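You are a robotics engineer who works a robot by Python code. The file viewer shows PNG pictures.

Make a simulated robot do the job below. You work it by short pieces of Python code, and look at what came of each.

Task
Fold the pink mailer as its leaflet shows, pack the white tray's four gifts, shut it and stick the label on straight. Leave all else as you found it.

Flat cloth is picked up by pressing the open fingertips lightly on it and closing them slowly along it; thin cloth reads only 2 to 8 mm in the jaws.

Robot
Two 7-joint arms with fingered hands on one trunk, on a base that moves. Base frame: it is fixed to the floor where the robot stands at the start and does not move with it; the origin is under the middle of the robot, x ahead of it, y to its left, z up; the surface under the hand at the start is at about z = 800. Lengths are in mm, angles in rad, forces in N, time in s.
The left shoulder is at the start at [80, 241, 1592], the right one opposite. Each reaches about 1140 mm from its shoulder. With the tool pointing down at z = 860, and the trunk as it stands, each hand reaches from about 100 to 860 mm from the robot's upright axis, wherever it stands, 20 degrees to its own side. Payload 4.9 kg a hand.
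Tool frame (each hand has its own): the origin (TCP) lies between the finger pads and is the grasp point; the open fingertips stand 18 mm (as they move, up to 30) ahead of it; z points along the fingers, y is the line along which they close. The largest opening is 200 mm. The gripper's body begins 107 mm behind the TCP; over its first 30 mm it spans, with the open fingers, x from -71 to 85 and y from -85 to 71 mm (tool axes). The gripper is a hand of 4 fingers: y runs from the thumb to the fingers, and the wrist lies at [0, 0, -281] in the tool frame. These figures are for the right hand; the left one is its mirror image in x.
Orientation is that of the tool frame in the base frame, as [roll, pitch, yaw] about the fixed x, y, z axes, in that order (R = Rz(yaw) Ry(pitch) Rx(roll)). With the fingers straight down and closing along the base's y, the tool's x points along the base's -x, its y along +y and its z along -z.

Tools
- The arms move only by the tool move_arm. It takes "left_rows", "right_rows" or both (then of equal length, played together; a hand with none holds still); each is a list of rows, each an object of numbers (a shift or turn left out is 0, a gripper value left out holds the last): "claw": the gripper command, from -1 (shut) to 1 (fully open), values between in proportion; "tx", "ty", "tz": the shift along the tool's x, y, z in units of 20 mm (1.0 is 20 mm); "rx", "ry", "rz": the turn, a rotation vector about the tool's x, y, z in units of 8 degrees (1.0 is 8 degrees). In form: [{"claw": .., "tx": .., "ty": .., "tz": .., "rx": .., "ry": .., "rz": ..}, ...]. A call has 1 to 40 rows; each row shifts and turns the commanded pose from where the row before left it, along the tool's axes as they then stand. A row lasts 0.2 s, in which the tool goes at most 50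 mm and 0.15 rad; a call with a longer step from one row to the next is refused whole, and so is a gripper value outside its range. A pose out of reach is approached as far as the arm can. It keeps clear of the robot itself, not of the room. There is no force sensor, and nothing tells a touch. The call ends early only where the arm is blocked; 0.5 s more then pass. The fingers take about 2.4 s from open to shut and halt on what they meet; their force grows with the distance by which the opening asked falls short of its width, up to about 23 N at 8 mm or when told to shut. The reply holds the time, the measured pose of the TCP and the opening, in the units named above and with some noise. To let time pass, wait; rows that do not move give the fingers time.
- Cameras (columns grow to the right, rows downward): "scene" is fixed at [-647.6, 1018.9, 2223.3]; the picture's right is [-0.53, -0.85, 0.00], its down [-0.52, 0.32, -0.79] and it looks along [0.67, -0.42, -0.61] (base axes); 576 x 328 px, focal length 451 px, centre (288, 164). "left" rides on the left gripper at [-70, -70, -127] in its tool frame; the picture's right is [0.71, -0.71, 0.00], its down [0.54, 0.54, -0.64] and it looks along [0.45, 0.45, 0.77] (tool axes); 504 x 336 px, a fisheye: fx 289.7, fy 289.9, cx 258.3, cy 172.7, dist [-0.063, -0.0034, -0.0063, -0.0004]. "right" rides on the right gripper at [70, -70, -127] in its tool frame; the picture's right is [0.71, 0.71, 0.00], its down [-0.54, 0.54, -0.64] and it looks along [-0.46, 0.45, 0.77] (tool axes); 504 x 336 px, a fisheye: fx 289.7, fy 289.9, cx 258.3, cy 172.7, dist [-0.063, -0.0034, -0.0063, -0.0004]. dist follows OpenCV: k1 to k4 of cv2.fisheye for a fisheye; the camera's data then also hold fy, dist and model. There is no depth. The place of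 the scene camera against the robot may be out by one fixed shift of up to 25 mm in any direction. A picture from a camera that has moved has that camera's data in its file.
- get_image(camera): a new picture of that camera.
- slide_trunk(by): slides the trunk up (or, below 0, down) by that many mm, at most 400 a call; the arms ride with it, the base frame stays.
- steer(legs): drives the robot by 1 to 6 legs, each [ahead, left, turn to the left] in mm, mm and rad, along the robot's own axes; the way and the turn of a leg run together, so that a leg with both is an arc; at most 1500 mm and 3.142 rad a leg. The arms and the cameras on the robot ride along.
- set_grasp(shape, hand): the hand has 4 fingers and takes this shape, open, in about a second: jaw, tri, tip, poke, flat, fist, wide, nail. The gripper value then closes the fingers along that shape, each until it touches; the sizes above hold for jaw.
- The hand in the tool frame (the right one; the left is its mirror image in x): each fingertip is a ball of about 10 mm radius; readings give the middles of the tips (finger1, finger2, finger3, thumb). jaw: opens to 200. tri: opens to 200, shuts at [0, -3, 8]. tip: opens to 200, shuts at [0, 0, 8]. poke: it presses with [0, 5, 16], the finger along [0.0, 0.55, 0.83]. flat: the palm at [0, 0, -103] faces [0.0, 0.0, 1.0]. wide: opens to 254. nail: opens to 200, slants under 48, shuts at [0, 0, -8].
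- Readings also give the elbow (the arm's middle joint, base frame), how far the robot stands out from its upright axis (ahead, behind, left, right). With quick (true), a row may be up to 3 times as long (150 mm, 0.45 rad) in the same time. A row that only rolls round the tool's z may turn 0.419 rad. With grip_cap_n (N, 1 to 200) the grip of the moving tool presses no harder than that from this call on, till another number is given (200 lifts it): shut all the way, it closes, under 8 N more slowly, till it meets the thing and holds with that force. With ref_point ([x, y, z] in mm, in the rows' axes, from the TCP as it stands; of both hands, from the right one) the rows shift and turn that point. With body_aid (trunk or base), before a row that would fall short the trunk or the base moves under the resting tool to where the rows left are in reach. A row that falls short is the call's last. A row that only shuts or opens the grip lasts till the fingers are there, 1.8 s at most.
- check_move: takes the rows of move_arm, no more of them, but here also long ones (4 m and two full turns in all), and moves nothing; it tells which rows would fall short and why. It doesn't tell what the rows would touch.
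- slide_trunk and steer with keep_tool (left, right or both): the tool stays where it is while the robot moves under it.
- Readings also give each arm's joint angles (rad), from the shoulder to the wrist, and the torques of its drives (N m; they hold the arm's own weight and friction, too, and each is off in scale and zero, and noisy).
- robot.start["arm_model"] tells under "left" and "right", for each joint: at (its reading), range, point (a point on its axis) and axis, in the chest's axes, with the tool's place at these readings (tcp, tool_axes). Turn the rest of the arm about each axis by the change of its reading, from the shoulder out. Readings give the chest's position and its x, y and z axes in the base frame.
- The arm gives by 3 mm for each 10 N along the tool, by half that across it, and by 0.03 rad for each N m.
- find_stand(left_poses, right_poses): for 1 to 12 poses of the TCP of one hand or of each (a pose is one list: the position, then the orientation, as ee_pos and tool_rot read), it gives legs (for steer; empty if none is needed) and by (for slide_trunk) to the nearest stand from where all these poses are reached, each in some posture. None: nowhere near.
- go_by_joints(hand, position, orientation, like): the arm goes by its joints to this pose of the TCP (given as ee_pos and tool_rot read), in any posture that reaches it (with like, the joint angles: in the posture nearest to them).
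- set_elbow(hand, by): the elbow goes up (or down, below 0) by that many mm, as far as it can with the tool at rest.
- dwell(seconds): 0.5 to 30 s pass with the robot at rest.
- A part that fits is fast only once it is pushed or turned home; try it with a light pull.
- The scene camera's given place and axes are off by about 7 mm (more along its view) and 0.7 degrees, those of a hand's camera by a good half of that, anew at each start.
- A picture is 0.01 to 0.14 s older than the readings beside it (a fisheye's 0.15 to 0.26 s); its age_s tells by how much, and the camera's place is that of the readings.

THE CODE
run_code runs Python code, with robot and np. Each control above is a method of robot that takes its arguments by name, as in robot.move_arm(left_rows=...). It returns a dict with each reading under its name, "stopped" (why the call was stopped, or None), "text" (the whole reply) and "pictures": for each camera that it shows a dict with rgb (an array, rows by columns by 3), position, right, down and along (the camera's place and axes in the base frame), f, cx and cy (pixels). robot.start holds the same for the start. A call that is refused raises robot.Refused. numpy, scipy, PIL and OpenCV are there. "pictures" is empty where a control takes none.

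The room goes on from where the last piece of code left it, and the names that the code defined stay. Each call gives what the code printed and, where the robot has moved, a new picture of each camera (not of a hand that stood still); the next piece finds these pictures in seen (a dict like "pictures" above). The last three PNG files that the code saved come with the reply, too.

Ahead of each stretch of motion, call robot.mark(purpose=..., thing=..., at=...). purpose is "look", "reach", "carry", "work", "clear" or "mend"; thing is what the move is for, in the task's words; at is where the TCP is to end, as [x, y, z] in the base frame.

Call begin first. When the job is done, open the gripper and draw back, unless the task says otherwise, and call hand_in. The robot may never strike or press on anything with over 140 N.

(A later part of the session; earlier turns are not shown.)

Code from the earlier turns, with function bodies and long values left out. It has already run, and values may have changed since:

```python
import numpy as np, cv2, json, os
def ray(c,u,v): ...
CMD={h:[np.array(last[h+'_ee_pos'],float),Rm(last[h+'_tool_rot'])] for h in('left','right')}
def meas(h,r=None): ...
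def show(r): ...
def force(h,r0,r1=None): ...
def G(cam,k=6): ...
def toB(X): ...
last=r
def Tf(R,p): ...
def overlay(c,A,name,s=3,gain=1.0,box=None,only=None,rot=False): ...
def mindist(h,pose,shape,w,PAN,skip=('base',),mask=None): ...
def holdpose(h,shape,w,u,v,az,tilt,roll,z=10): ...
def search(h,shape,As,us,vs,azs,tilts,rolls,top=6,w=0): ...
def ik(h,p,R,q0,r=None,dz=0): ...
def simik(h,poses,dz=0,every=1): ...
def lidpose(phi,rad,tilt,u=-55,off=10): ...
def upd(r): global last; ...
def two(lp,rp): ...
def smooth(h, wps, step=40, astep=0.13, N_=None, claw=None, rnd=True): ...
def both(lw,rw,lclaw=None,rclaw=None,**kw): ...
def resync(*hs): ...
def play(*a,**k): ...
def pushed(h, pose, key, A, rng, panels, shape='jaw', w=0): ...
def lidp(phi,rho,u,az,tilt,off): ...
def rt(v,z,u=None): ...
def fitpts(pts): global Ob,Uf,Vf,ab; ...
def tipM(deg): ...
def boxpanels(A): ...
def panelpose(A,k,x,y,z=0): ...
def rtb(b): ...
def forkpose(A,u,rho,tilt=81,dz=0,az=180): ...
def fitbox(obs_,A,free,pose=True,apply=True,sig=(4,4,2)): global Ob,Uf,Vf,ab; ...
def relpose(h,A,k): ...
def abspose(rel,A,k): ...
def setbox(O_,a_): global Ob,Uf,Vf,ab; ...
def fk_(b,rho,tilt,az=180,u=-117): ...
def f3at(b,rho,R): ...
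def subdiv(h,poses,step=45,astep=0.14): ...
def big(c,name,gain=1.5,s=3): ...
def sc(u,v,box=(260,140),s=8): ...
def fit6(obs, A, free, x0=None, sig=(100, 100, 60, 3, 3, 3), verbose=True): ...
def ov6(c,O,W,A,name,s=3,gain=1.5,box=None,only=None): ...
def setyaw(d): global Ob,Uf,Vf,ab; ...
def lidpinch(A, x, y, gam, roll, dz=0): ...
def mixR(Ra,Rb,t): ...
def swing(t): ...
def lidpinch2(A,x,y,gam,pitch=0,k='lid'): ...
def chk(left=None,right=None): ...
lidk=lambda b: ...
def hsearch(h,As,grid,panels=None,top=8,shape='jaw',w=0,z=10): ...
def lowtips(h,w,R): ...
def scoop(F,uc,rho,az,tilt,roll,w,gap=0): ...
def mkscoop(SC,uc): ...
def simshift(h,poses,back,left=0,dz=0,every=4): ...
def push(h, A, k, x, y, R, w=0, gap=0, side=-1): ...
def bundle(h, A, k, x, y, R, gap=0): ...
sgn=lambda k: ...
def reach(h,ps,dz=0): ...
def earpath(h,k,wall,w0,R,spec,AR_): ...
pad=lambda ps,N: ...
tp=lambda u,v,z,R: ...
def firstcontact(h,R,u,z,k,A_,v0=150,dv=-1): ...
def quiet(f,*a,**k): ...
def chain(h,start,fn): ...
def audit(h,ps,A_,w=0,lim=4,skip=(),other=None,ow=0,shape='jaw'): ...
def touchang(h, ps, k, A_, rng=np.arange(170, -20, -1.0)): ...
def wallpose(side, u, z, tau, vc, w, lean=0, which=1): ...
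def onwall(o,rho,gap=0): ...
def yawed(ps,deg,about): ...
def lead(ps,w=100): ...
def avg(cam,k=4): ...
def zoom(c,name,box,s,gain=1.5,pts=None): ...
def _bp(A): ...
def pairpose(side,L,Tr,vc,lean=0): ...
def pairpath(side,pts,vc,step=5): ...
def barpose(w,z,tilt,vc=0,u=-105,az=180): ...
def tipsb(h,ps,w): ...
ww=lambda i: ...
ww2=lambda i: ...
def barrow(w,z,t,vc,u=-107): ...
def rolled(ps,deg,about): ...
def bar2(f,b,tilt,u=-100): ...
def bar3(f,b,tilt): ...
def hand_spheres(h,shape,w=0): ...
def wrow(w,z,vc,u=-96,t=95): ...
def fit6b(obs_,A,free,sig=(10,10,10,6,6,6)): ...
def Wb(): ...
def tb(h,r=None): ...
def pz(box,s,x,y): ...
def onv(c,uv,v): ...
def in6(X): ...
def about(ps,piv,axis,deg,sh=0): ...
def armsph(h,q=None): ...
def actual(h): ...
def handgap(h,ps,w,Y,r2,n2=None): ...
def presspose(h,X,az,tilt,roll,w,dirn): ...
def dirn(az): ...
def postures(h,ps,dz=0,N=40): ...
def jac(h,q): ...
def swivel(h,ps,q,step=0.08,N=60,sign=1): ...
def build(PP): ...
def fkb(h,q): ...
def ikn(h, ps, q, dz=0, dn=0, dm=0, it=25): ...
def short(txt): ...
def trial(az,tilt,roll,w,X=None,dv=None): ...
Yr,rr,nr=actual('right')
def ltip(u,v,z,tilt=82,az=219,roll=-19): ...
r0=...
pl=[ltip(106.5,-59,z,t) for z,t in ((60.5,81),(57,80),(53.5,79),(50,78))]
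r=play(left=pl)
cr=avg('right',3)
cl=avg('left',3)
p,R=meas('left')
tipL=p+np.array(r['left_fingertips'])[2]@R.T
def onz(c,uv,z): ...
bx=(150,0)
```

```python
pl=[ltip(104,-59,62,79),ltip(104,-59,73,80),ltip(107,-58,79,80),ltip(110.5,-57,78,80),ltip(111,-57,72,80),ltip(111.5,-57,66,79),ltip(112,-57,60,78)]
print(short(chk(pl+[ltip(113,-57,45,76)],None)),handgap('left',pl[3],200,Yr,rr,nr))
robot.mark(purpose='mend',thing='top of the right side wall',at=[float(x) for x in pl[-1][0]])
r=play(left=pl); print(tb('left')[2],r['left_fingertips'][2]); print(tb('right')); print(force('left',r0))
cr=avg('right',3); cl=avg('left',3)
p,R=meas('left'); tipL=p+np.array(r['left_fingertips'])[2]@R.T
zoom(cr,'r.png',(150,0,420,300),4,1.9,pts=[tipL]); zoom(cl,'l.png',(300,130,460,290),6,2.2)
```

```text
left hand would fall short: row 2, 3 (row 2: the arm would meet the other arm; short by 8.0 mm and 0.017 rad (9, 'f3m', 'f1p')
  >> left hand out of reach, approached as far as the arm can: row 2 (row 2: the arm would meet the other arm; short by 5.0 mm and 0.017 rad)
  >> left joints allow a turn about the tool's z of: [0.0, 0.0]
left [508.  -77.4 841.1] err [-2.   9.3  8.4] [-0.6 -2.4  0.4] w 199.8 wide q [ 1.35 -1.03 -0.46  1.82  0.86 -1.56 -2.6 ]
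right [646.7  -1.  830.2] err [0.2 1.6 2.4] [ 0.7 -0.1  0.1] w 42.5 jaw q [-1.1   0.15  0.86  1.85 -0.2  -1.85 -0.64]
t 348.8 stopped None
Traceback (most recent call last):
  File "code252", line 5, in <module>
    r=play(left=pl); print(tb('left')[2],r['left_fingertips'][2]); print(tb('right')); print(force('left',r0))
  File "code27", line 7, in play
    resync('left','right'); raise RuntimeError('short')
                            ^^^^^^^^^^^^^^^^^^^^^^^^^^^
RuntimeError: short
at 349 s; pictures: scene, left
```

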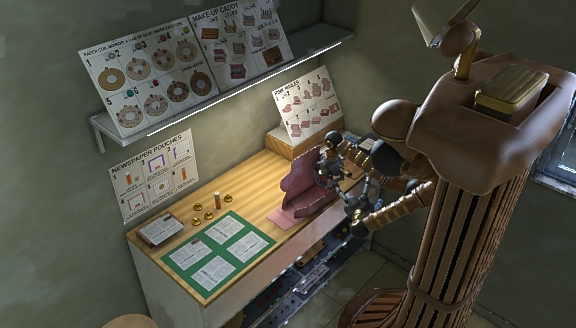

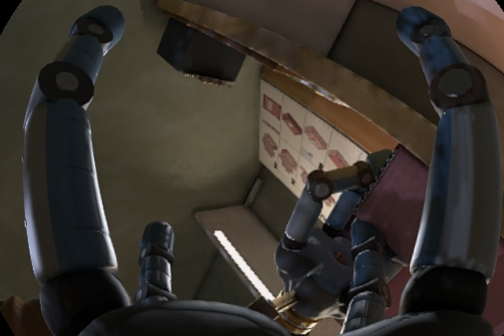

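```python
errL=np.array([0.1,-0.6,-1.0])
p,R=meas('left'); CMD['left']=[p-errL,R]
print(tb('left')[2],last['left_fingertips'][2],last['left_elbow'],last['right_elbow'])
for t0 in (83,85,87):
    pl=[ltip(103,-59,79,t0-1),ltip(107,-58,81,t0),ltip(110.5,-57,78,t0),ltip(111,-57,72,t0-1),ltip(111.5,-57,66,t0-2),ltip(112,-57,60,t0-4)]
    print(t0,short(chk(pl+[ltip(113,-57,45,t0-7)],None)))
```

```text
[ 99.  -57.2  66.7] [108.1, -6.9, 9.2] [111.7, -154.5, 1174.4] [257.7, -173.0, 997.6]
83 left hand would fall short: row 3 (row 3: the arm would meet the other arm; short by 3.0 mm and 0.0 rad
85 left hand would fall short: row 3 (row 3: the arm would meet the other arm; short by 3.0 mm and 0.0 rad
87 every row is in reach
at 349 s; pictures: scene
```

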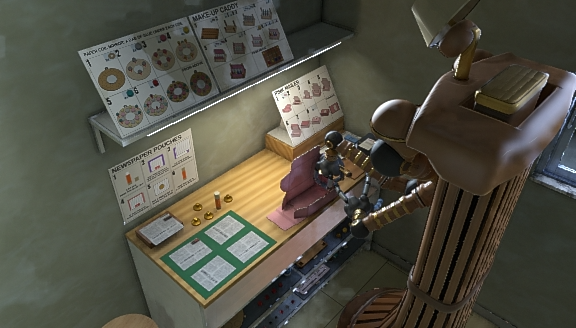

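```python
pl=[ltip(98,-57,74,84),ltip(99,-57,81,87),ltip(106,-57,82,88),ltip(110.5,-57,78,87),ltip(111,-57,72,86),ltip(111.5,-57,66,85),ltip(112,-57,60,83)]
t=chk(pl+[ltip(113,-57,45,80)],None); print(short(t),[handgap('left',q_,200,Yr,rr,nr)[0] for q_ in pl])
if t.startswith('every'):
    r=play(left=pl); print(tb('left')[2],r['left_fingertips'][2]); print(tb('right')); print(force('left',r0))
    cr=avg('right',3); cl=avg('left',3)
    p,R=meas('left'); tipL=p+np.array(r['left_fingertips'])[2]@R.T
    zoom(cr,'r.png',(150,0,420,300),4,1.9,pts=[tipL]); zoom(cl,'l.png',(300,130,460,290),6,2.2)
```

```text
every row is in reach [1, 2, 6, 9, 10, 10, 11]
  >> left joints allow a turn about the tool's z of: [0.0, 0.0]
left [509.9 -89.  828.7] err [-2.4 -0.6 -0.9] [-0.4 -0.2  0.6] w 199.9 wide q [ 1.37 -1.   -0.46  1.73  0.9  -1.57 -2.63]
right [647.2  -3.6 829.7] err [ 0.5 -2.6 -0.5] [-0.3  0.   0.1] w 42.6 jaw q [-1.1   0.15  0.86  1.85 -0.2  -1.85 -0.65]
t 350.7 stopped None
[108.2 -58.   66.6] [113.2, 5.8, 7.3]
[[ 99.6  -5.3  27.3]
 [ 97.3  11.   28. ]
 [122.   12.2  29.2]
 [123.7  -5.4  25.6]]
[-0.6  7.   2.5]
at 351 s; pictures: scene, right, left, r.png, l.png
```

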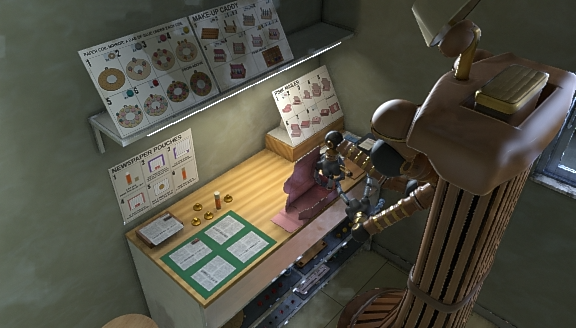

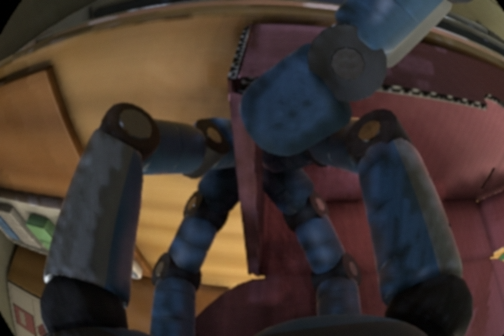

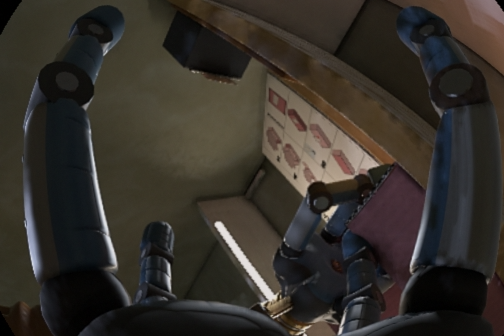

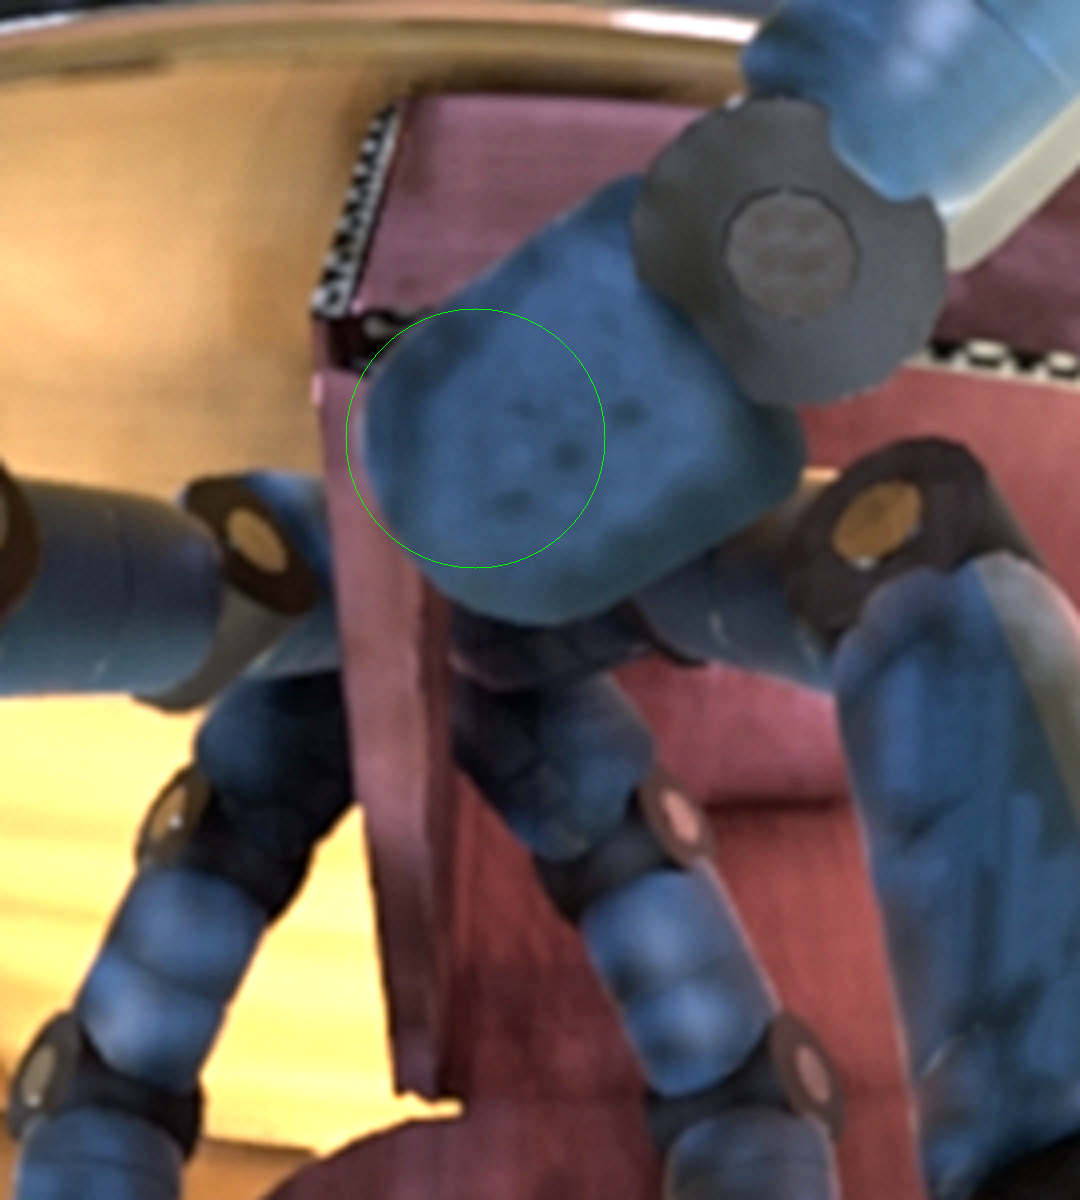

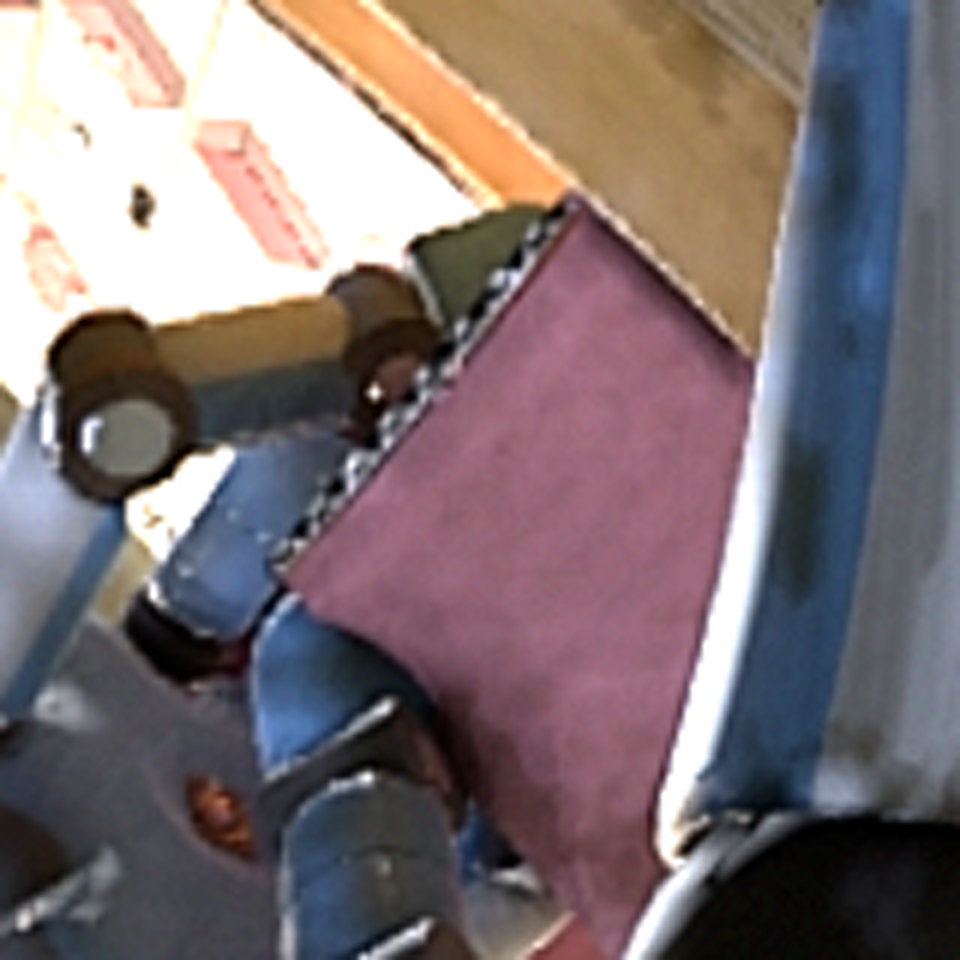

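```python
pl=[ltip(104,-57,66,85),ltip(96,-57,72,87),ltip(92,-59,80,89),ltip(92,-61,88,91)]
t=chk(pl,None); print(short(t),[handgap('left',q_,200,Yr,rr,nr)[0] for q_ in pl])
if t.startswith('every'):
    r=play(left=pl); print(tb('left')[2],r['left_fingertips'][2]); print(tb('right')); print(force('left',r0))
    cr=avg('right',3); cl=avg('left',3)
    p,R=meas('left'); tipL=p+np.array(r['left_fingertips'])[2]@R.T
    zoom(cr,'r.png',(150,0,420,300),4,1.9,pts=[tipL]); zoom(cl,'l.png',(300,130,460,290),6,2.2)
```

```text
every row is in reach [5, 0, 0, 1]
  >> left joints allow a turn about the tool's z of: [0.0, -0.175]
left [508.6 -75.6 853.5] err [ 0.6 -2.8 -2.7] [-0.6  0.9 -0.8] w 199.4 wide q [ 1.35 -0.94 -0.46  1.7   1.02 -1.67 -2.58]
right [647.1  -3.5 829.5] err [ 0.4 -2.5 -0.7] [-0.2  0.1  0.1] w 42.8 jaw q [-1.1   0.15  0.86  1.85 -0.2  -1.85 -0.64]
t 352.0 stopped None
[ 95.8 -59.7  83.3] [107.5, -0.4, 8.7]
[[ 99.5  -5.4  27.1]
 [ 97.2  10.9  27.8]
 [121.9  12.1  29. ]
 [123.6  -5.5  25.4]]
[ 1.8 -1.  -3. ]
at 352 s; pictures: scene, left, r.png, l.png
```

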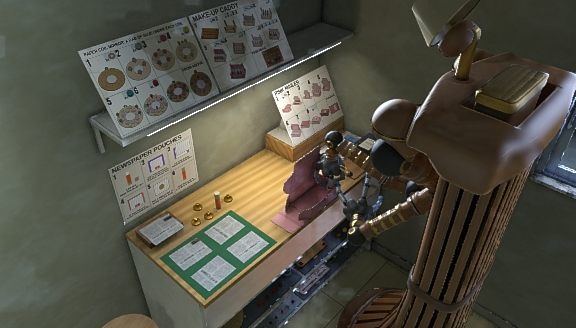

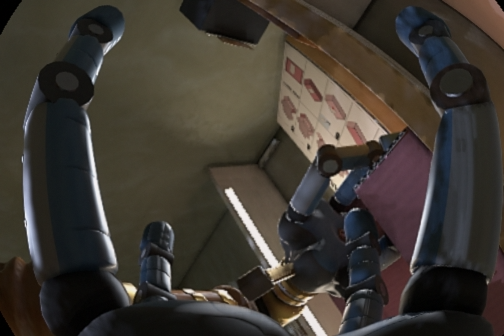

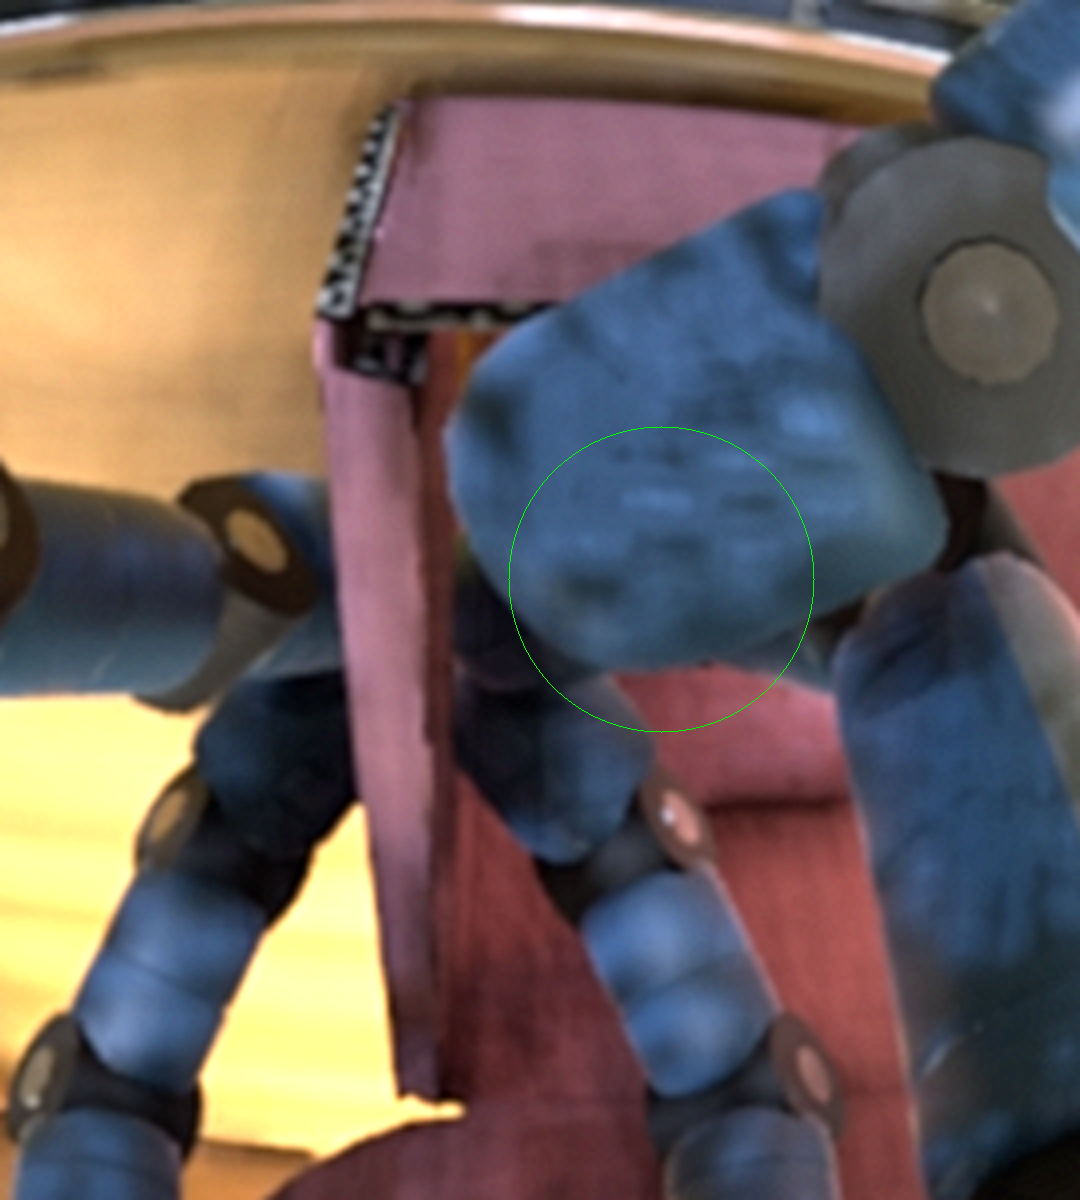

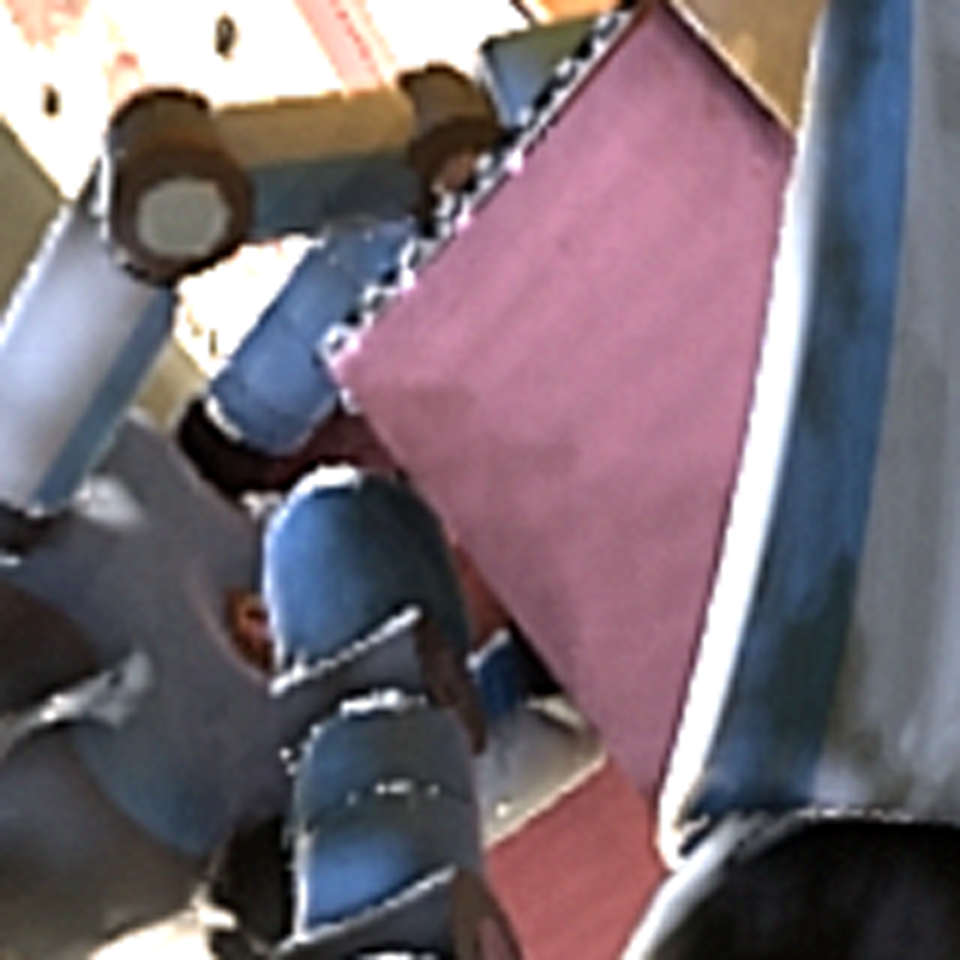

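```python
r=robot.dwell(seconds=0.5); upd(r); show(r); print(tb('left')[2],r['left_fingertips'][2],force('left',r0))
cr=avg('right',3); cl=avg('left',3)
p,R=meas('left'); tipL=p+np.array(r['left_fingertips'])[2]@R.T
zoom(cr,'r.png',(120,0,504,300),4,1.9,pts=[tipL]); overlay(cl,None,'l.png',s=3,gain=1.9)
```

```text
left [508.4 -75.8 854. ] err [ 0.4 -3.  -2.2] [-0.6  0.9 -0.8] w 199.7 wide q [ 1.35 -0.95 -0.46  1.7   1.02 -1.67 -2.58]
right [647.   -3.6 829.4] err [ 0.3 -2.6 -0.8] [-0.2  0.1  0.1] w 42.8 jaw q [-1.1   0.15  0.86  1.85 -0.2  -1.85 -0.65]
t 352.5 stopped None
[ 94.5 -58.2  84.6] [109.9, -0.4, 8.6] [-0.1 -1.3 -1. ]
at 352 s; pictures: scene, r.png, l.png
```

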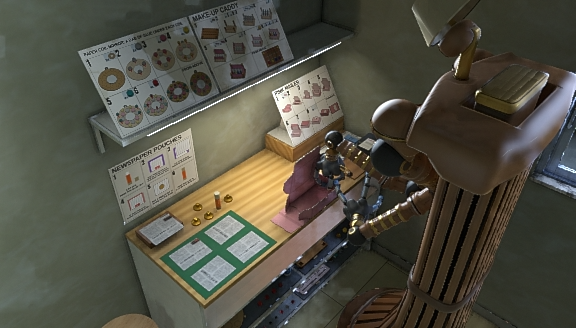

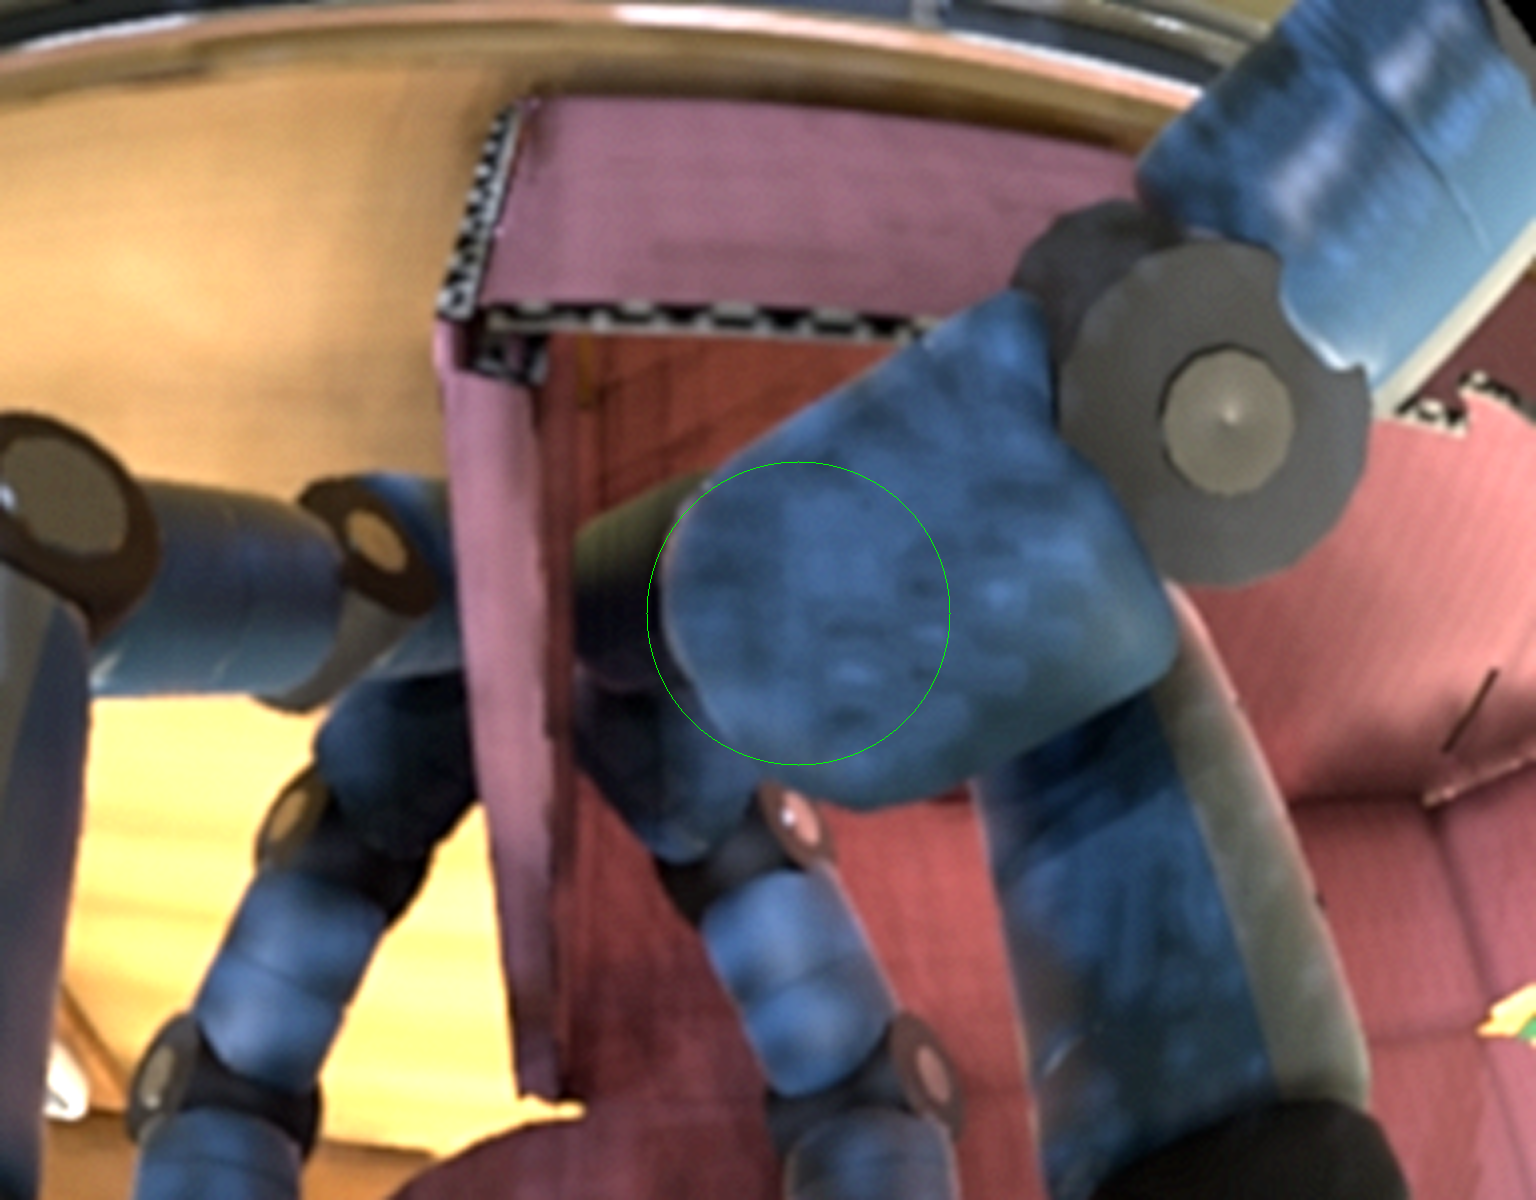

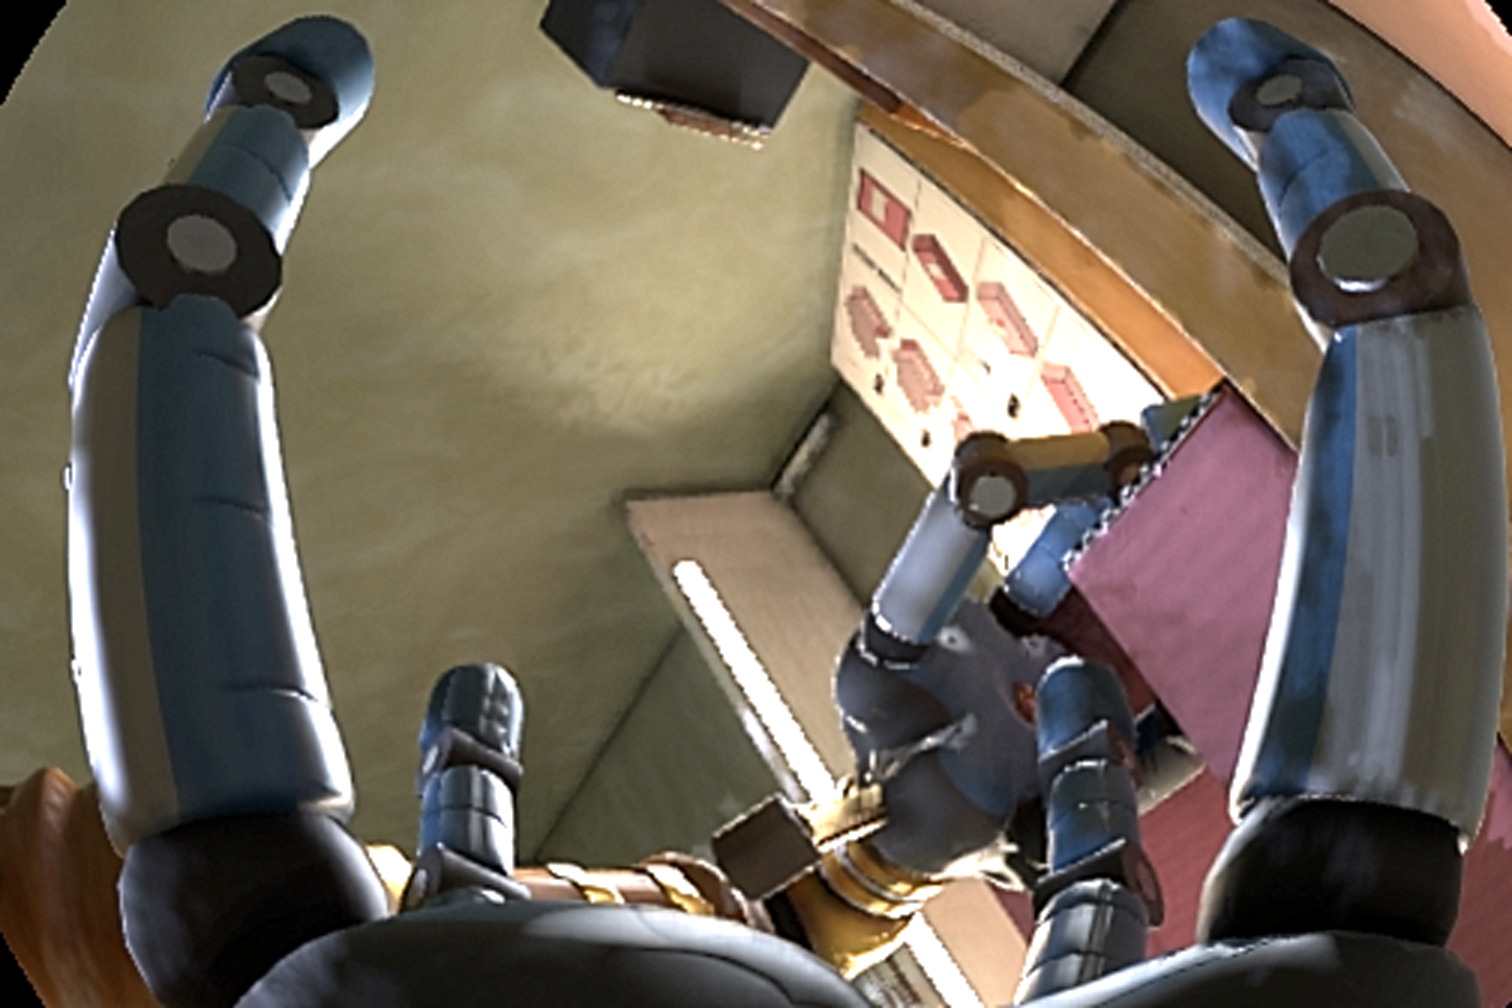

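```python
bx=(120,0)
for x,y,z in [(440,410,63),(452,540,63),(535,420,67),(545,560,67),(470,372,64),(540,385,67),(587,370,0),(572,420,0),(520,105,0),(500,325,63)]: print((x,y),onz(cr,pz(bx,4,x,y),z).round(1))
```

```text
(440, 410) [120.6 -57.4  63. ]
(452, 540) [119.4 -44.2  63. ]
(535, 420) [113.  -59.7  67. ]
(545, 560) [111.2 -46.1  67. ]
(470, 372) [118.3 -61.7  64. ]
(540, 385) [112.8 -62.8  67. ]
(587, 370) [107.9 -26.    0. ]
(572, 420) [109.3 -17.5   0. ]
(520, 105) [119.6 -64.6   0. ]
(500, 325) [116.2 -65.5  63. ]
at 352 s; pictures: none, as the robot has not moved
```

```python
errL=np.array([0.2,-1.2,-1.5])
for t0,az in ((88,219),(90,219),(90,215),(92,215)):
    pl=[ltip(106,-57,85,t0+1,az),ltip(116,-56,83,t0,az),ltip(118,-55.5,78,t0-1,az),ltip(118.3,-55.5,73,t0-2,az),ltip(118.6,-55.5,68,t0-3,az),ltip(119,-55.5,63,t0-4,az)]
    t=chk(pl+[ltip(120,-55.5,48,t0-8,az)],None); print(t0,az,short(t))
    if t.startswith('every'): break
if t.startswith('every'):
    robot.mark(purpose='work',thing='top of the right side wall',at=[float(x) for x in pl[-1][0]])
    r=play(left=pl); print(tb('left')[2],r['left_fingertips'][2]); print(tb('right')); print(force('left',r0))
    cr=avg('right',3); cl=avg('left',3)
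    p,R=meas('left'); tipL=p+np.array(r['left_fingertips'])[2]@R.T
    zoom(cr,'r.png',(150,0,420,300),4,1.9,pts=[tipL]); zoom(cl,'l.png',(300,130,460,290),6,2.2)
```

```text
88 219 left hand would fall short: row 2, 3, 4, 5, 6, 7 (row 2: the arm would meet the other arm; short by 5.0 mm and 0.017 rad
90 219 left hand would fall short: row 7 (row 7: the arm would meet the other arm; short by 8.0 mm and 0.035 rad
90 215 every row is in reach
  >> left joints allow a turn about the tool's z of: [0.0, 0.0]
left [510.1 -94.2 832.6] err [-1.5 -4.   0.1] [ 0.3 -0.4 -0.8] w 200.4 wide q [ 1.36 -0.94 -0.5   1.69  0.9  -1.64 -2.61]
right [646.9  -3.5 829.2] err [ 0.2 -2.5 -1. ] [-0.3  0.   0.1] w 42.8 jaw q [-1.1   0.15  0.86  1.85 -0.2  -1.84 -0.64]
t 354.1 stopped None
[120.9 -55.5  72.3] [113.0, 6.0, 7.3]
[[ 98.9  -4.7  27.1]
 [ 98.3  12.1  27.4]
 [121.9  12.   29.7]
 [123.6  -5.7  25.1]]
[-1.3  1.6  9. ]
at 354 s; pictures: scene, left, r.png, l.png
```

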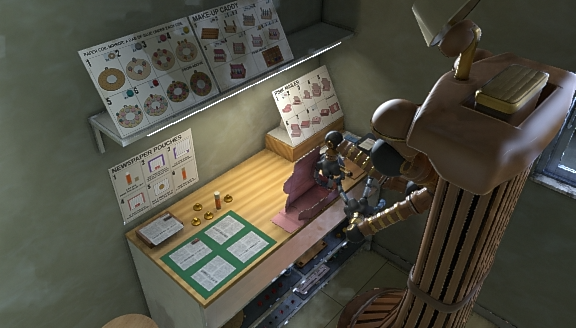

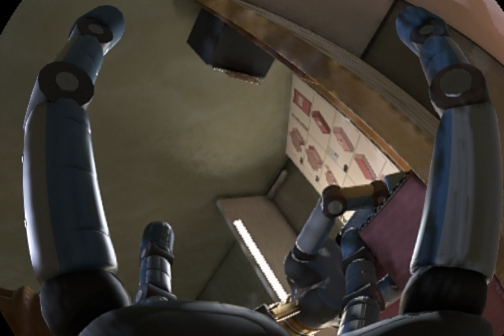

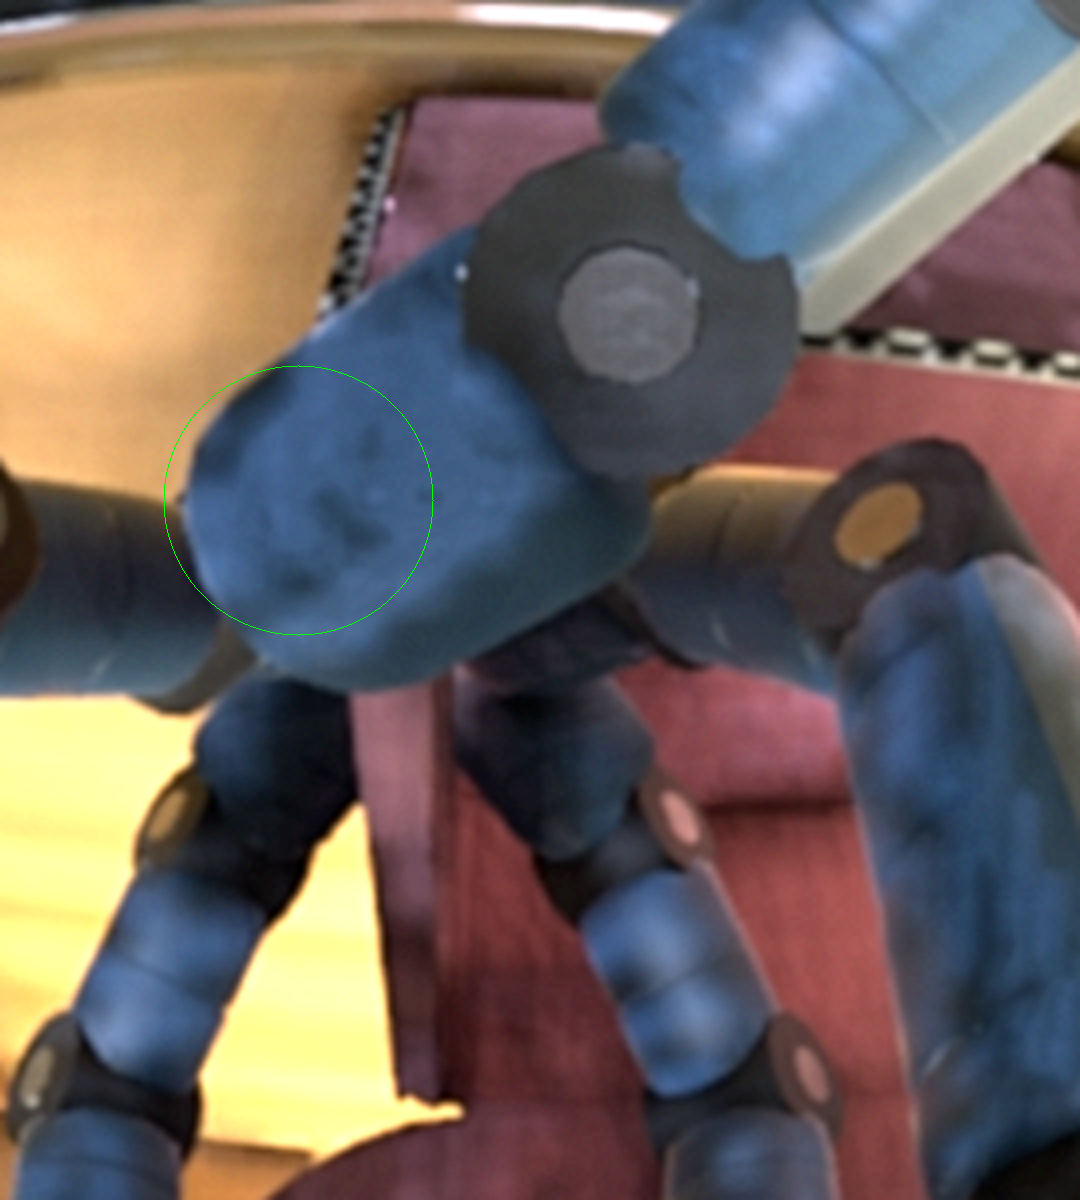

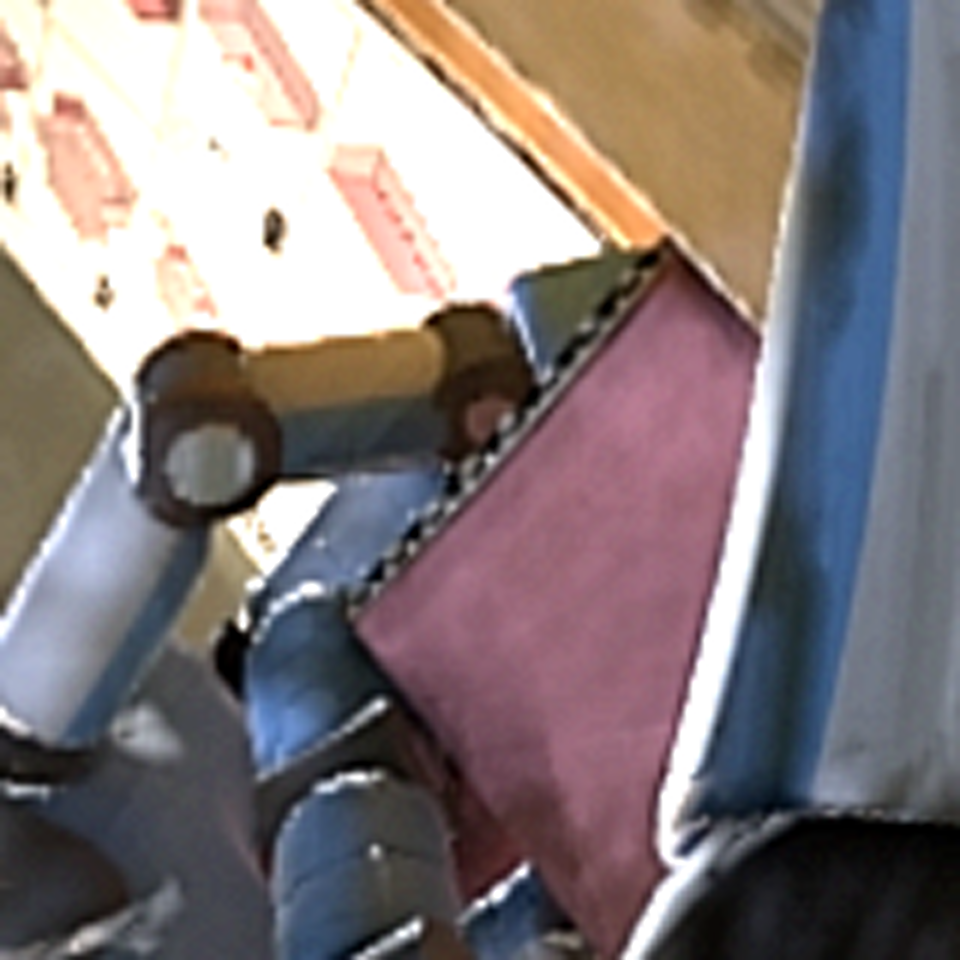

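```python
cR=CMD['right']
robot.mark(purpose='work',thing='right inner wall tabs of the pink mailer',at=[float(x) for x in cR[0]])
r=robot.move_arm(right_rows=[{'claw':-1.0,'tz':-0.08},{'tz':-0.08},{},{}],grip_cap_n=3); upd(r); show(r); resync('right')
print(tb('left')[2],r['left_fingertips'][2]); print(tb('right')); print(force('left',r0))
cr=avg('right',3); cl=avg('left',3)
p,R=meas('left'); tipL=p+np.array(r['left_fingertips'])[2]@R.T
zoom(cr,'r.png',(150,0,420,300),4,1.9,pts=[tipL]); zoom(cl,'l.png',(300,130,460,290),6,2.2)
```

```text
>> right joints allow a turn about the tool's z of: [1.047, -2.443]
left [510.4 -92.8 835. ] err [-1.2 -2.6  2.5] [ 1.2 -1.4 -0.6] w 199.9 wide q [ 1.35 -0.94 -0.5   1.69  0.91 -1.64 -2.63]
right [647.5  -2.  830.4] err [ 0.8 -1.   0.2] [-0.6  0.2 -0.2] w 38.1 jaw q [-1.1   0.15  0.86  1.84 -0.21 -1.85 -0.64]
t 356.1 stopped None
[118.9 -56.3  71.6] [111.2, 0.6, 6.9]
[[ 92.9 -13.3  17.3]
 [ 89.9  22.8  22.2]
 [125.4  24.3  24.6]
 [129.6 -11.2  20.1]]
[-0.9  2.3 17.4]
at 362 s; pictures: scene, right, r.png, l.png
```

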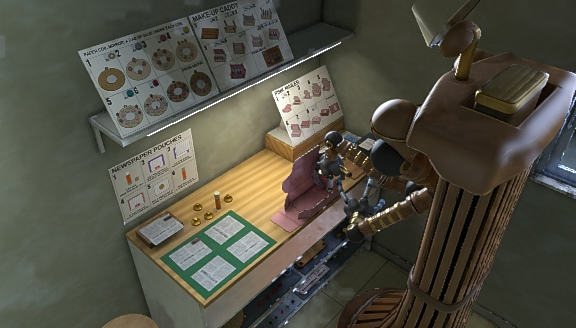

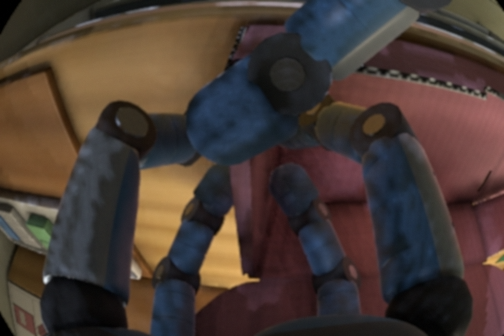

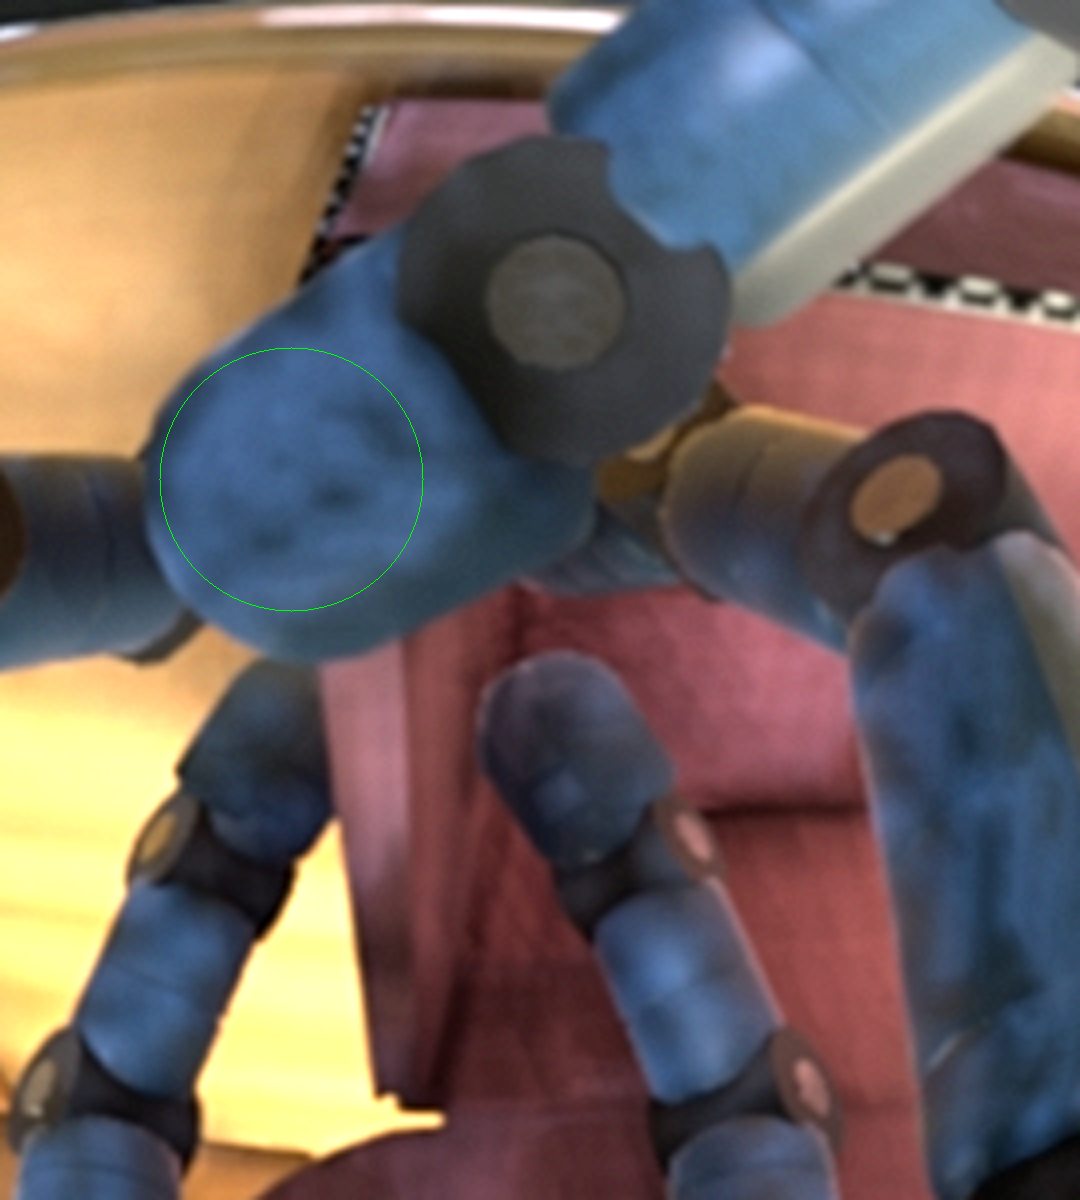

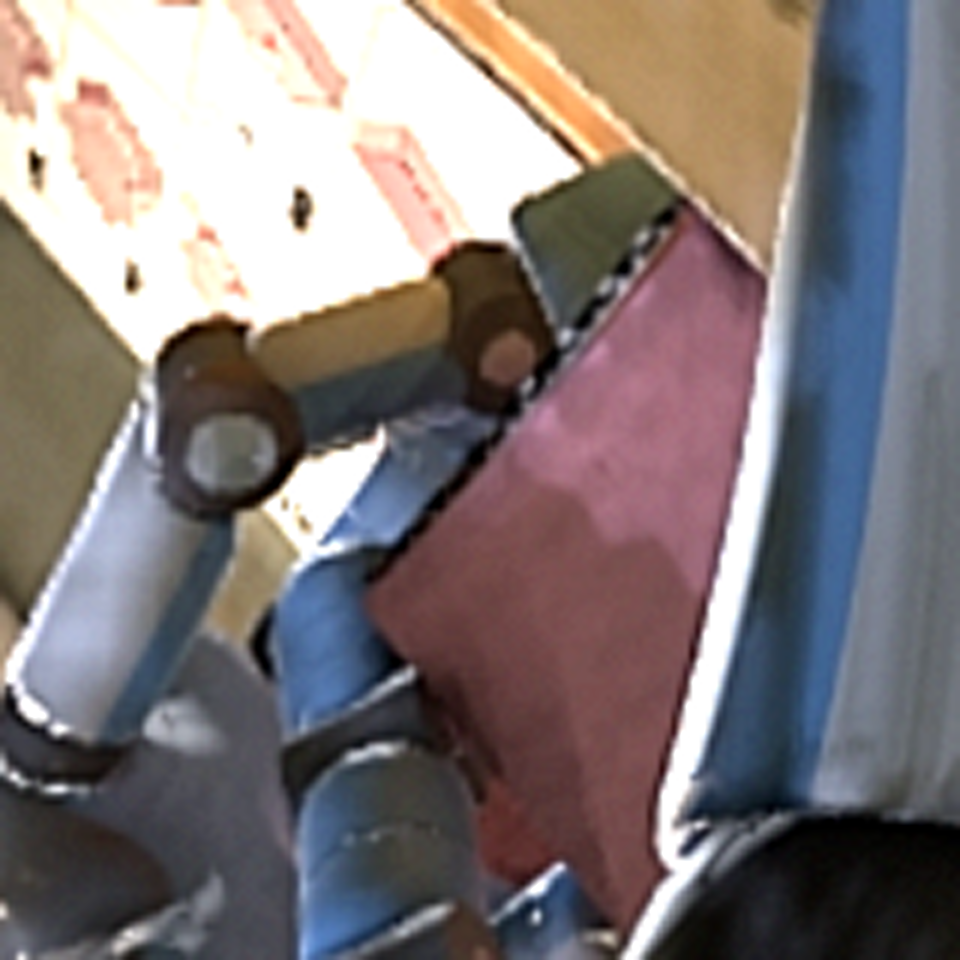

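```python
r=robot.dwell(seconds=0.5); upd(r); show(r); print(r['text'][-700:]); print(tb('left')[2],r['left_fingertips'][2]); print(tb('right')); print(force('left',r0))
cr=G('right',2); cl=G('left',2)
overlay(cr,None,'r.png',s=3,gain=2.0); overlay(cl,None,'l.png',s=3,gain=1.9)
```

```text
left [510.6 -92.9 835.4] err [-1.  -2.7  2.9] [ 1.5 -1.8 -0.6] w 199.8 wide q [ 1.35 -0.94 -0.5   1.69  0.91 -1.63 -2.64]
right [647.6  -2.1 830.4] err [ 0.1 -0.1  0. ] [0. 0. 0.] w 38.0 jaw q [-1.1   0.15  0.86  1.84 -0.21 -1.85 -0.64]
t 364.8 stopped None
 3.56, -2.1, 1.55, 1.62]
left_elbow: [116.1, -128.8, 1142.5]
right_ee_pos: [647.6, -2.1, 830.4]
right_tool_rot: [3.117, 0.119, 2.632]
right_grip_width: 38.0
right_shape: jaw
right_fingertips: [[26.2, -0.3, 7.0], [-0.2, 24.3, 5.9], [-24.0, -0.1, 5.7], [0.4, -26.6, 6.7]]
right_joint angles: [-1.1, 0.154, 0.86, 1.843, -0.213, -1.85, -0.641]
right_joint torques: [0.32, 12.77, 2.29, 15.01, -0.33, 0.14, -0.5]
right_elbow: [256.5, -171.1, 997.0]
trunk travel left (down, up): [-454.0, 386.0]
robot x, y, heading: [66.0, -44.7, 0.253]
stands out: [633.0, 300.0, 342.0, 347.0]
chest position: [68.2, -44.6, 1436.3]
chest axes: [[0.9682, 0.2503, -0.0012], [-0.2503, 0.9682, 0.0006], [0.0013, -0.0003, 1.0]]
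[120.3 -56.6  72.3] [110.3, 0.4, 7.7]
[[ 93.  -13.2  17.3]
 [ 91.6  22.6  22.2]
 [125.5  24.4  24.6]
 [129.7 -11.1  20.1]]
[-0.4  2.2 17.9]
at 366 s; pictures: scene, r.png, l.png
```

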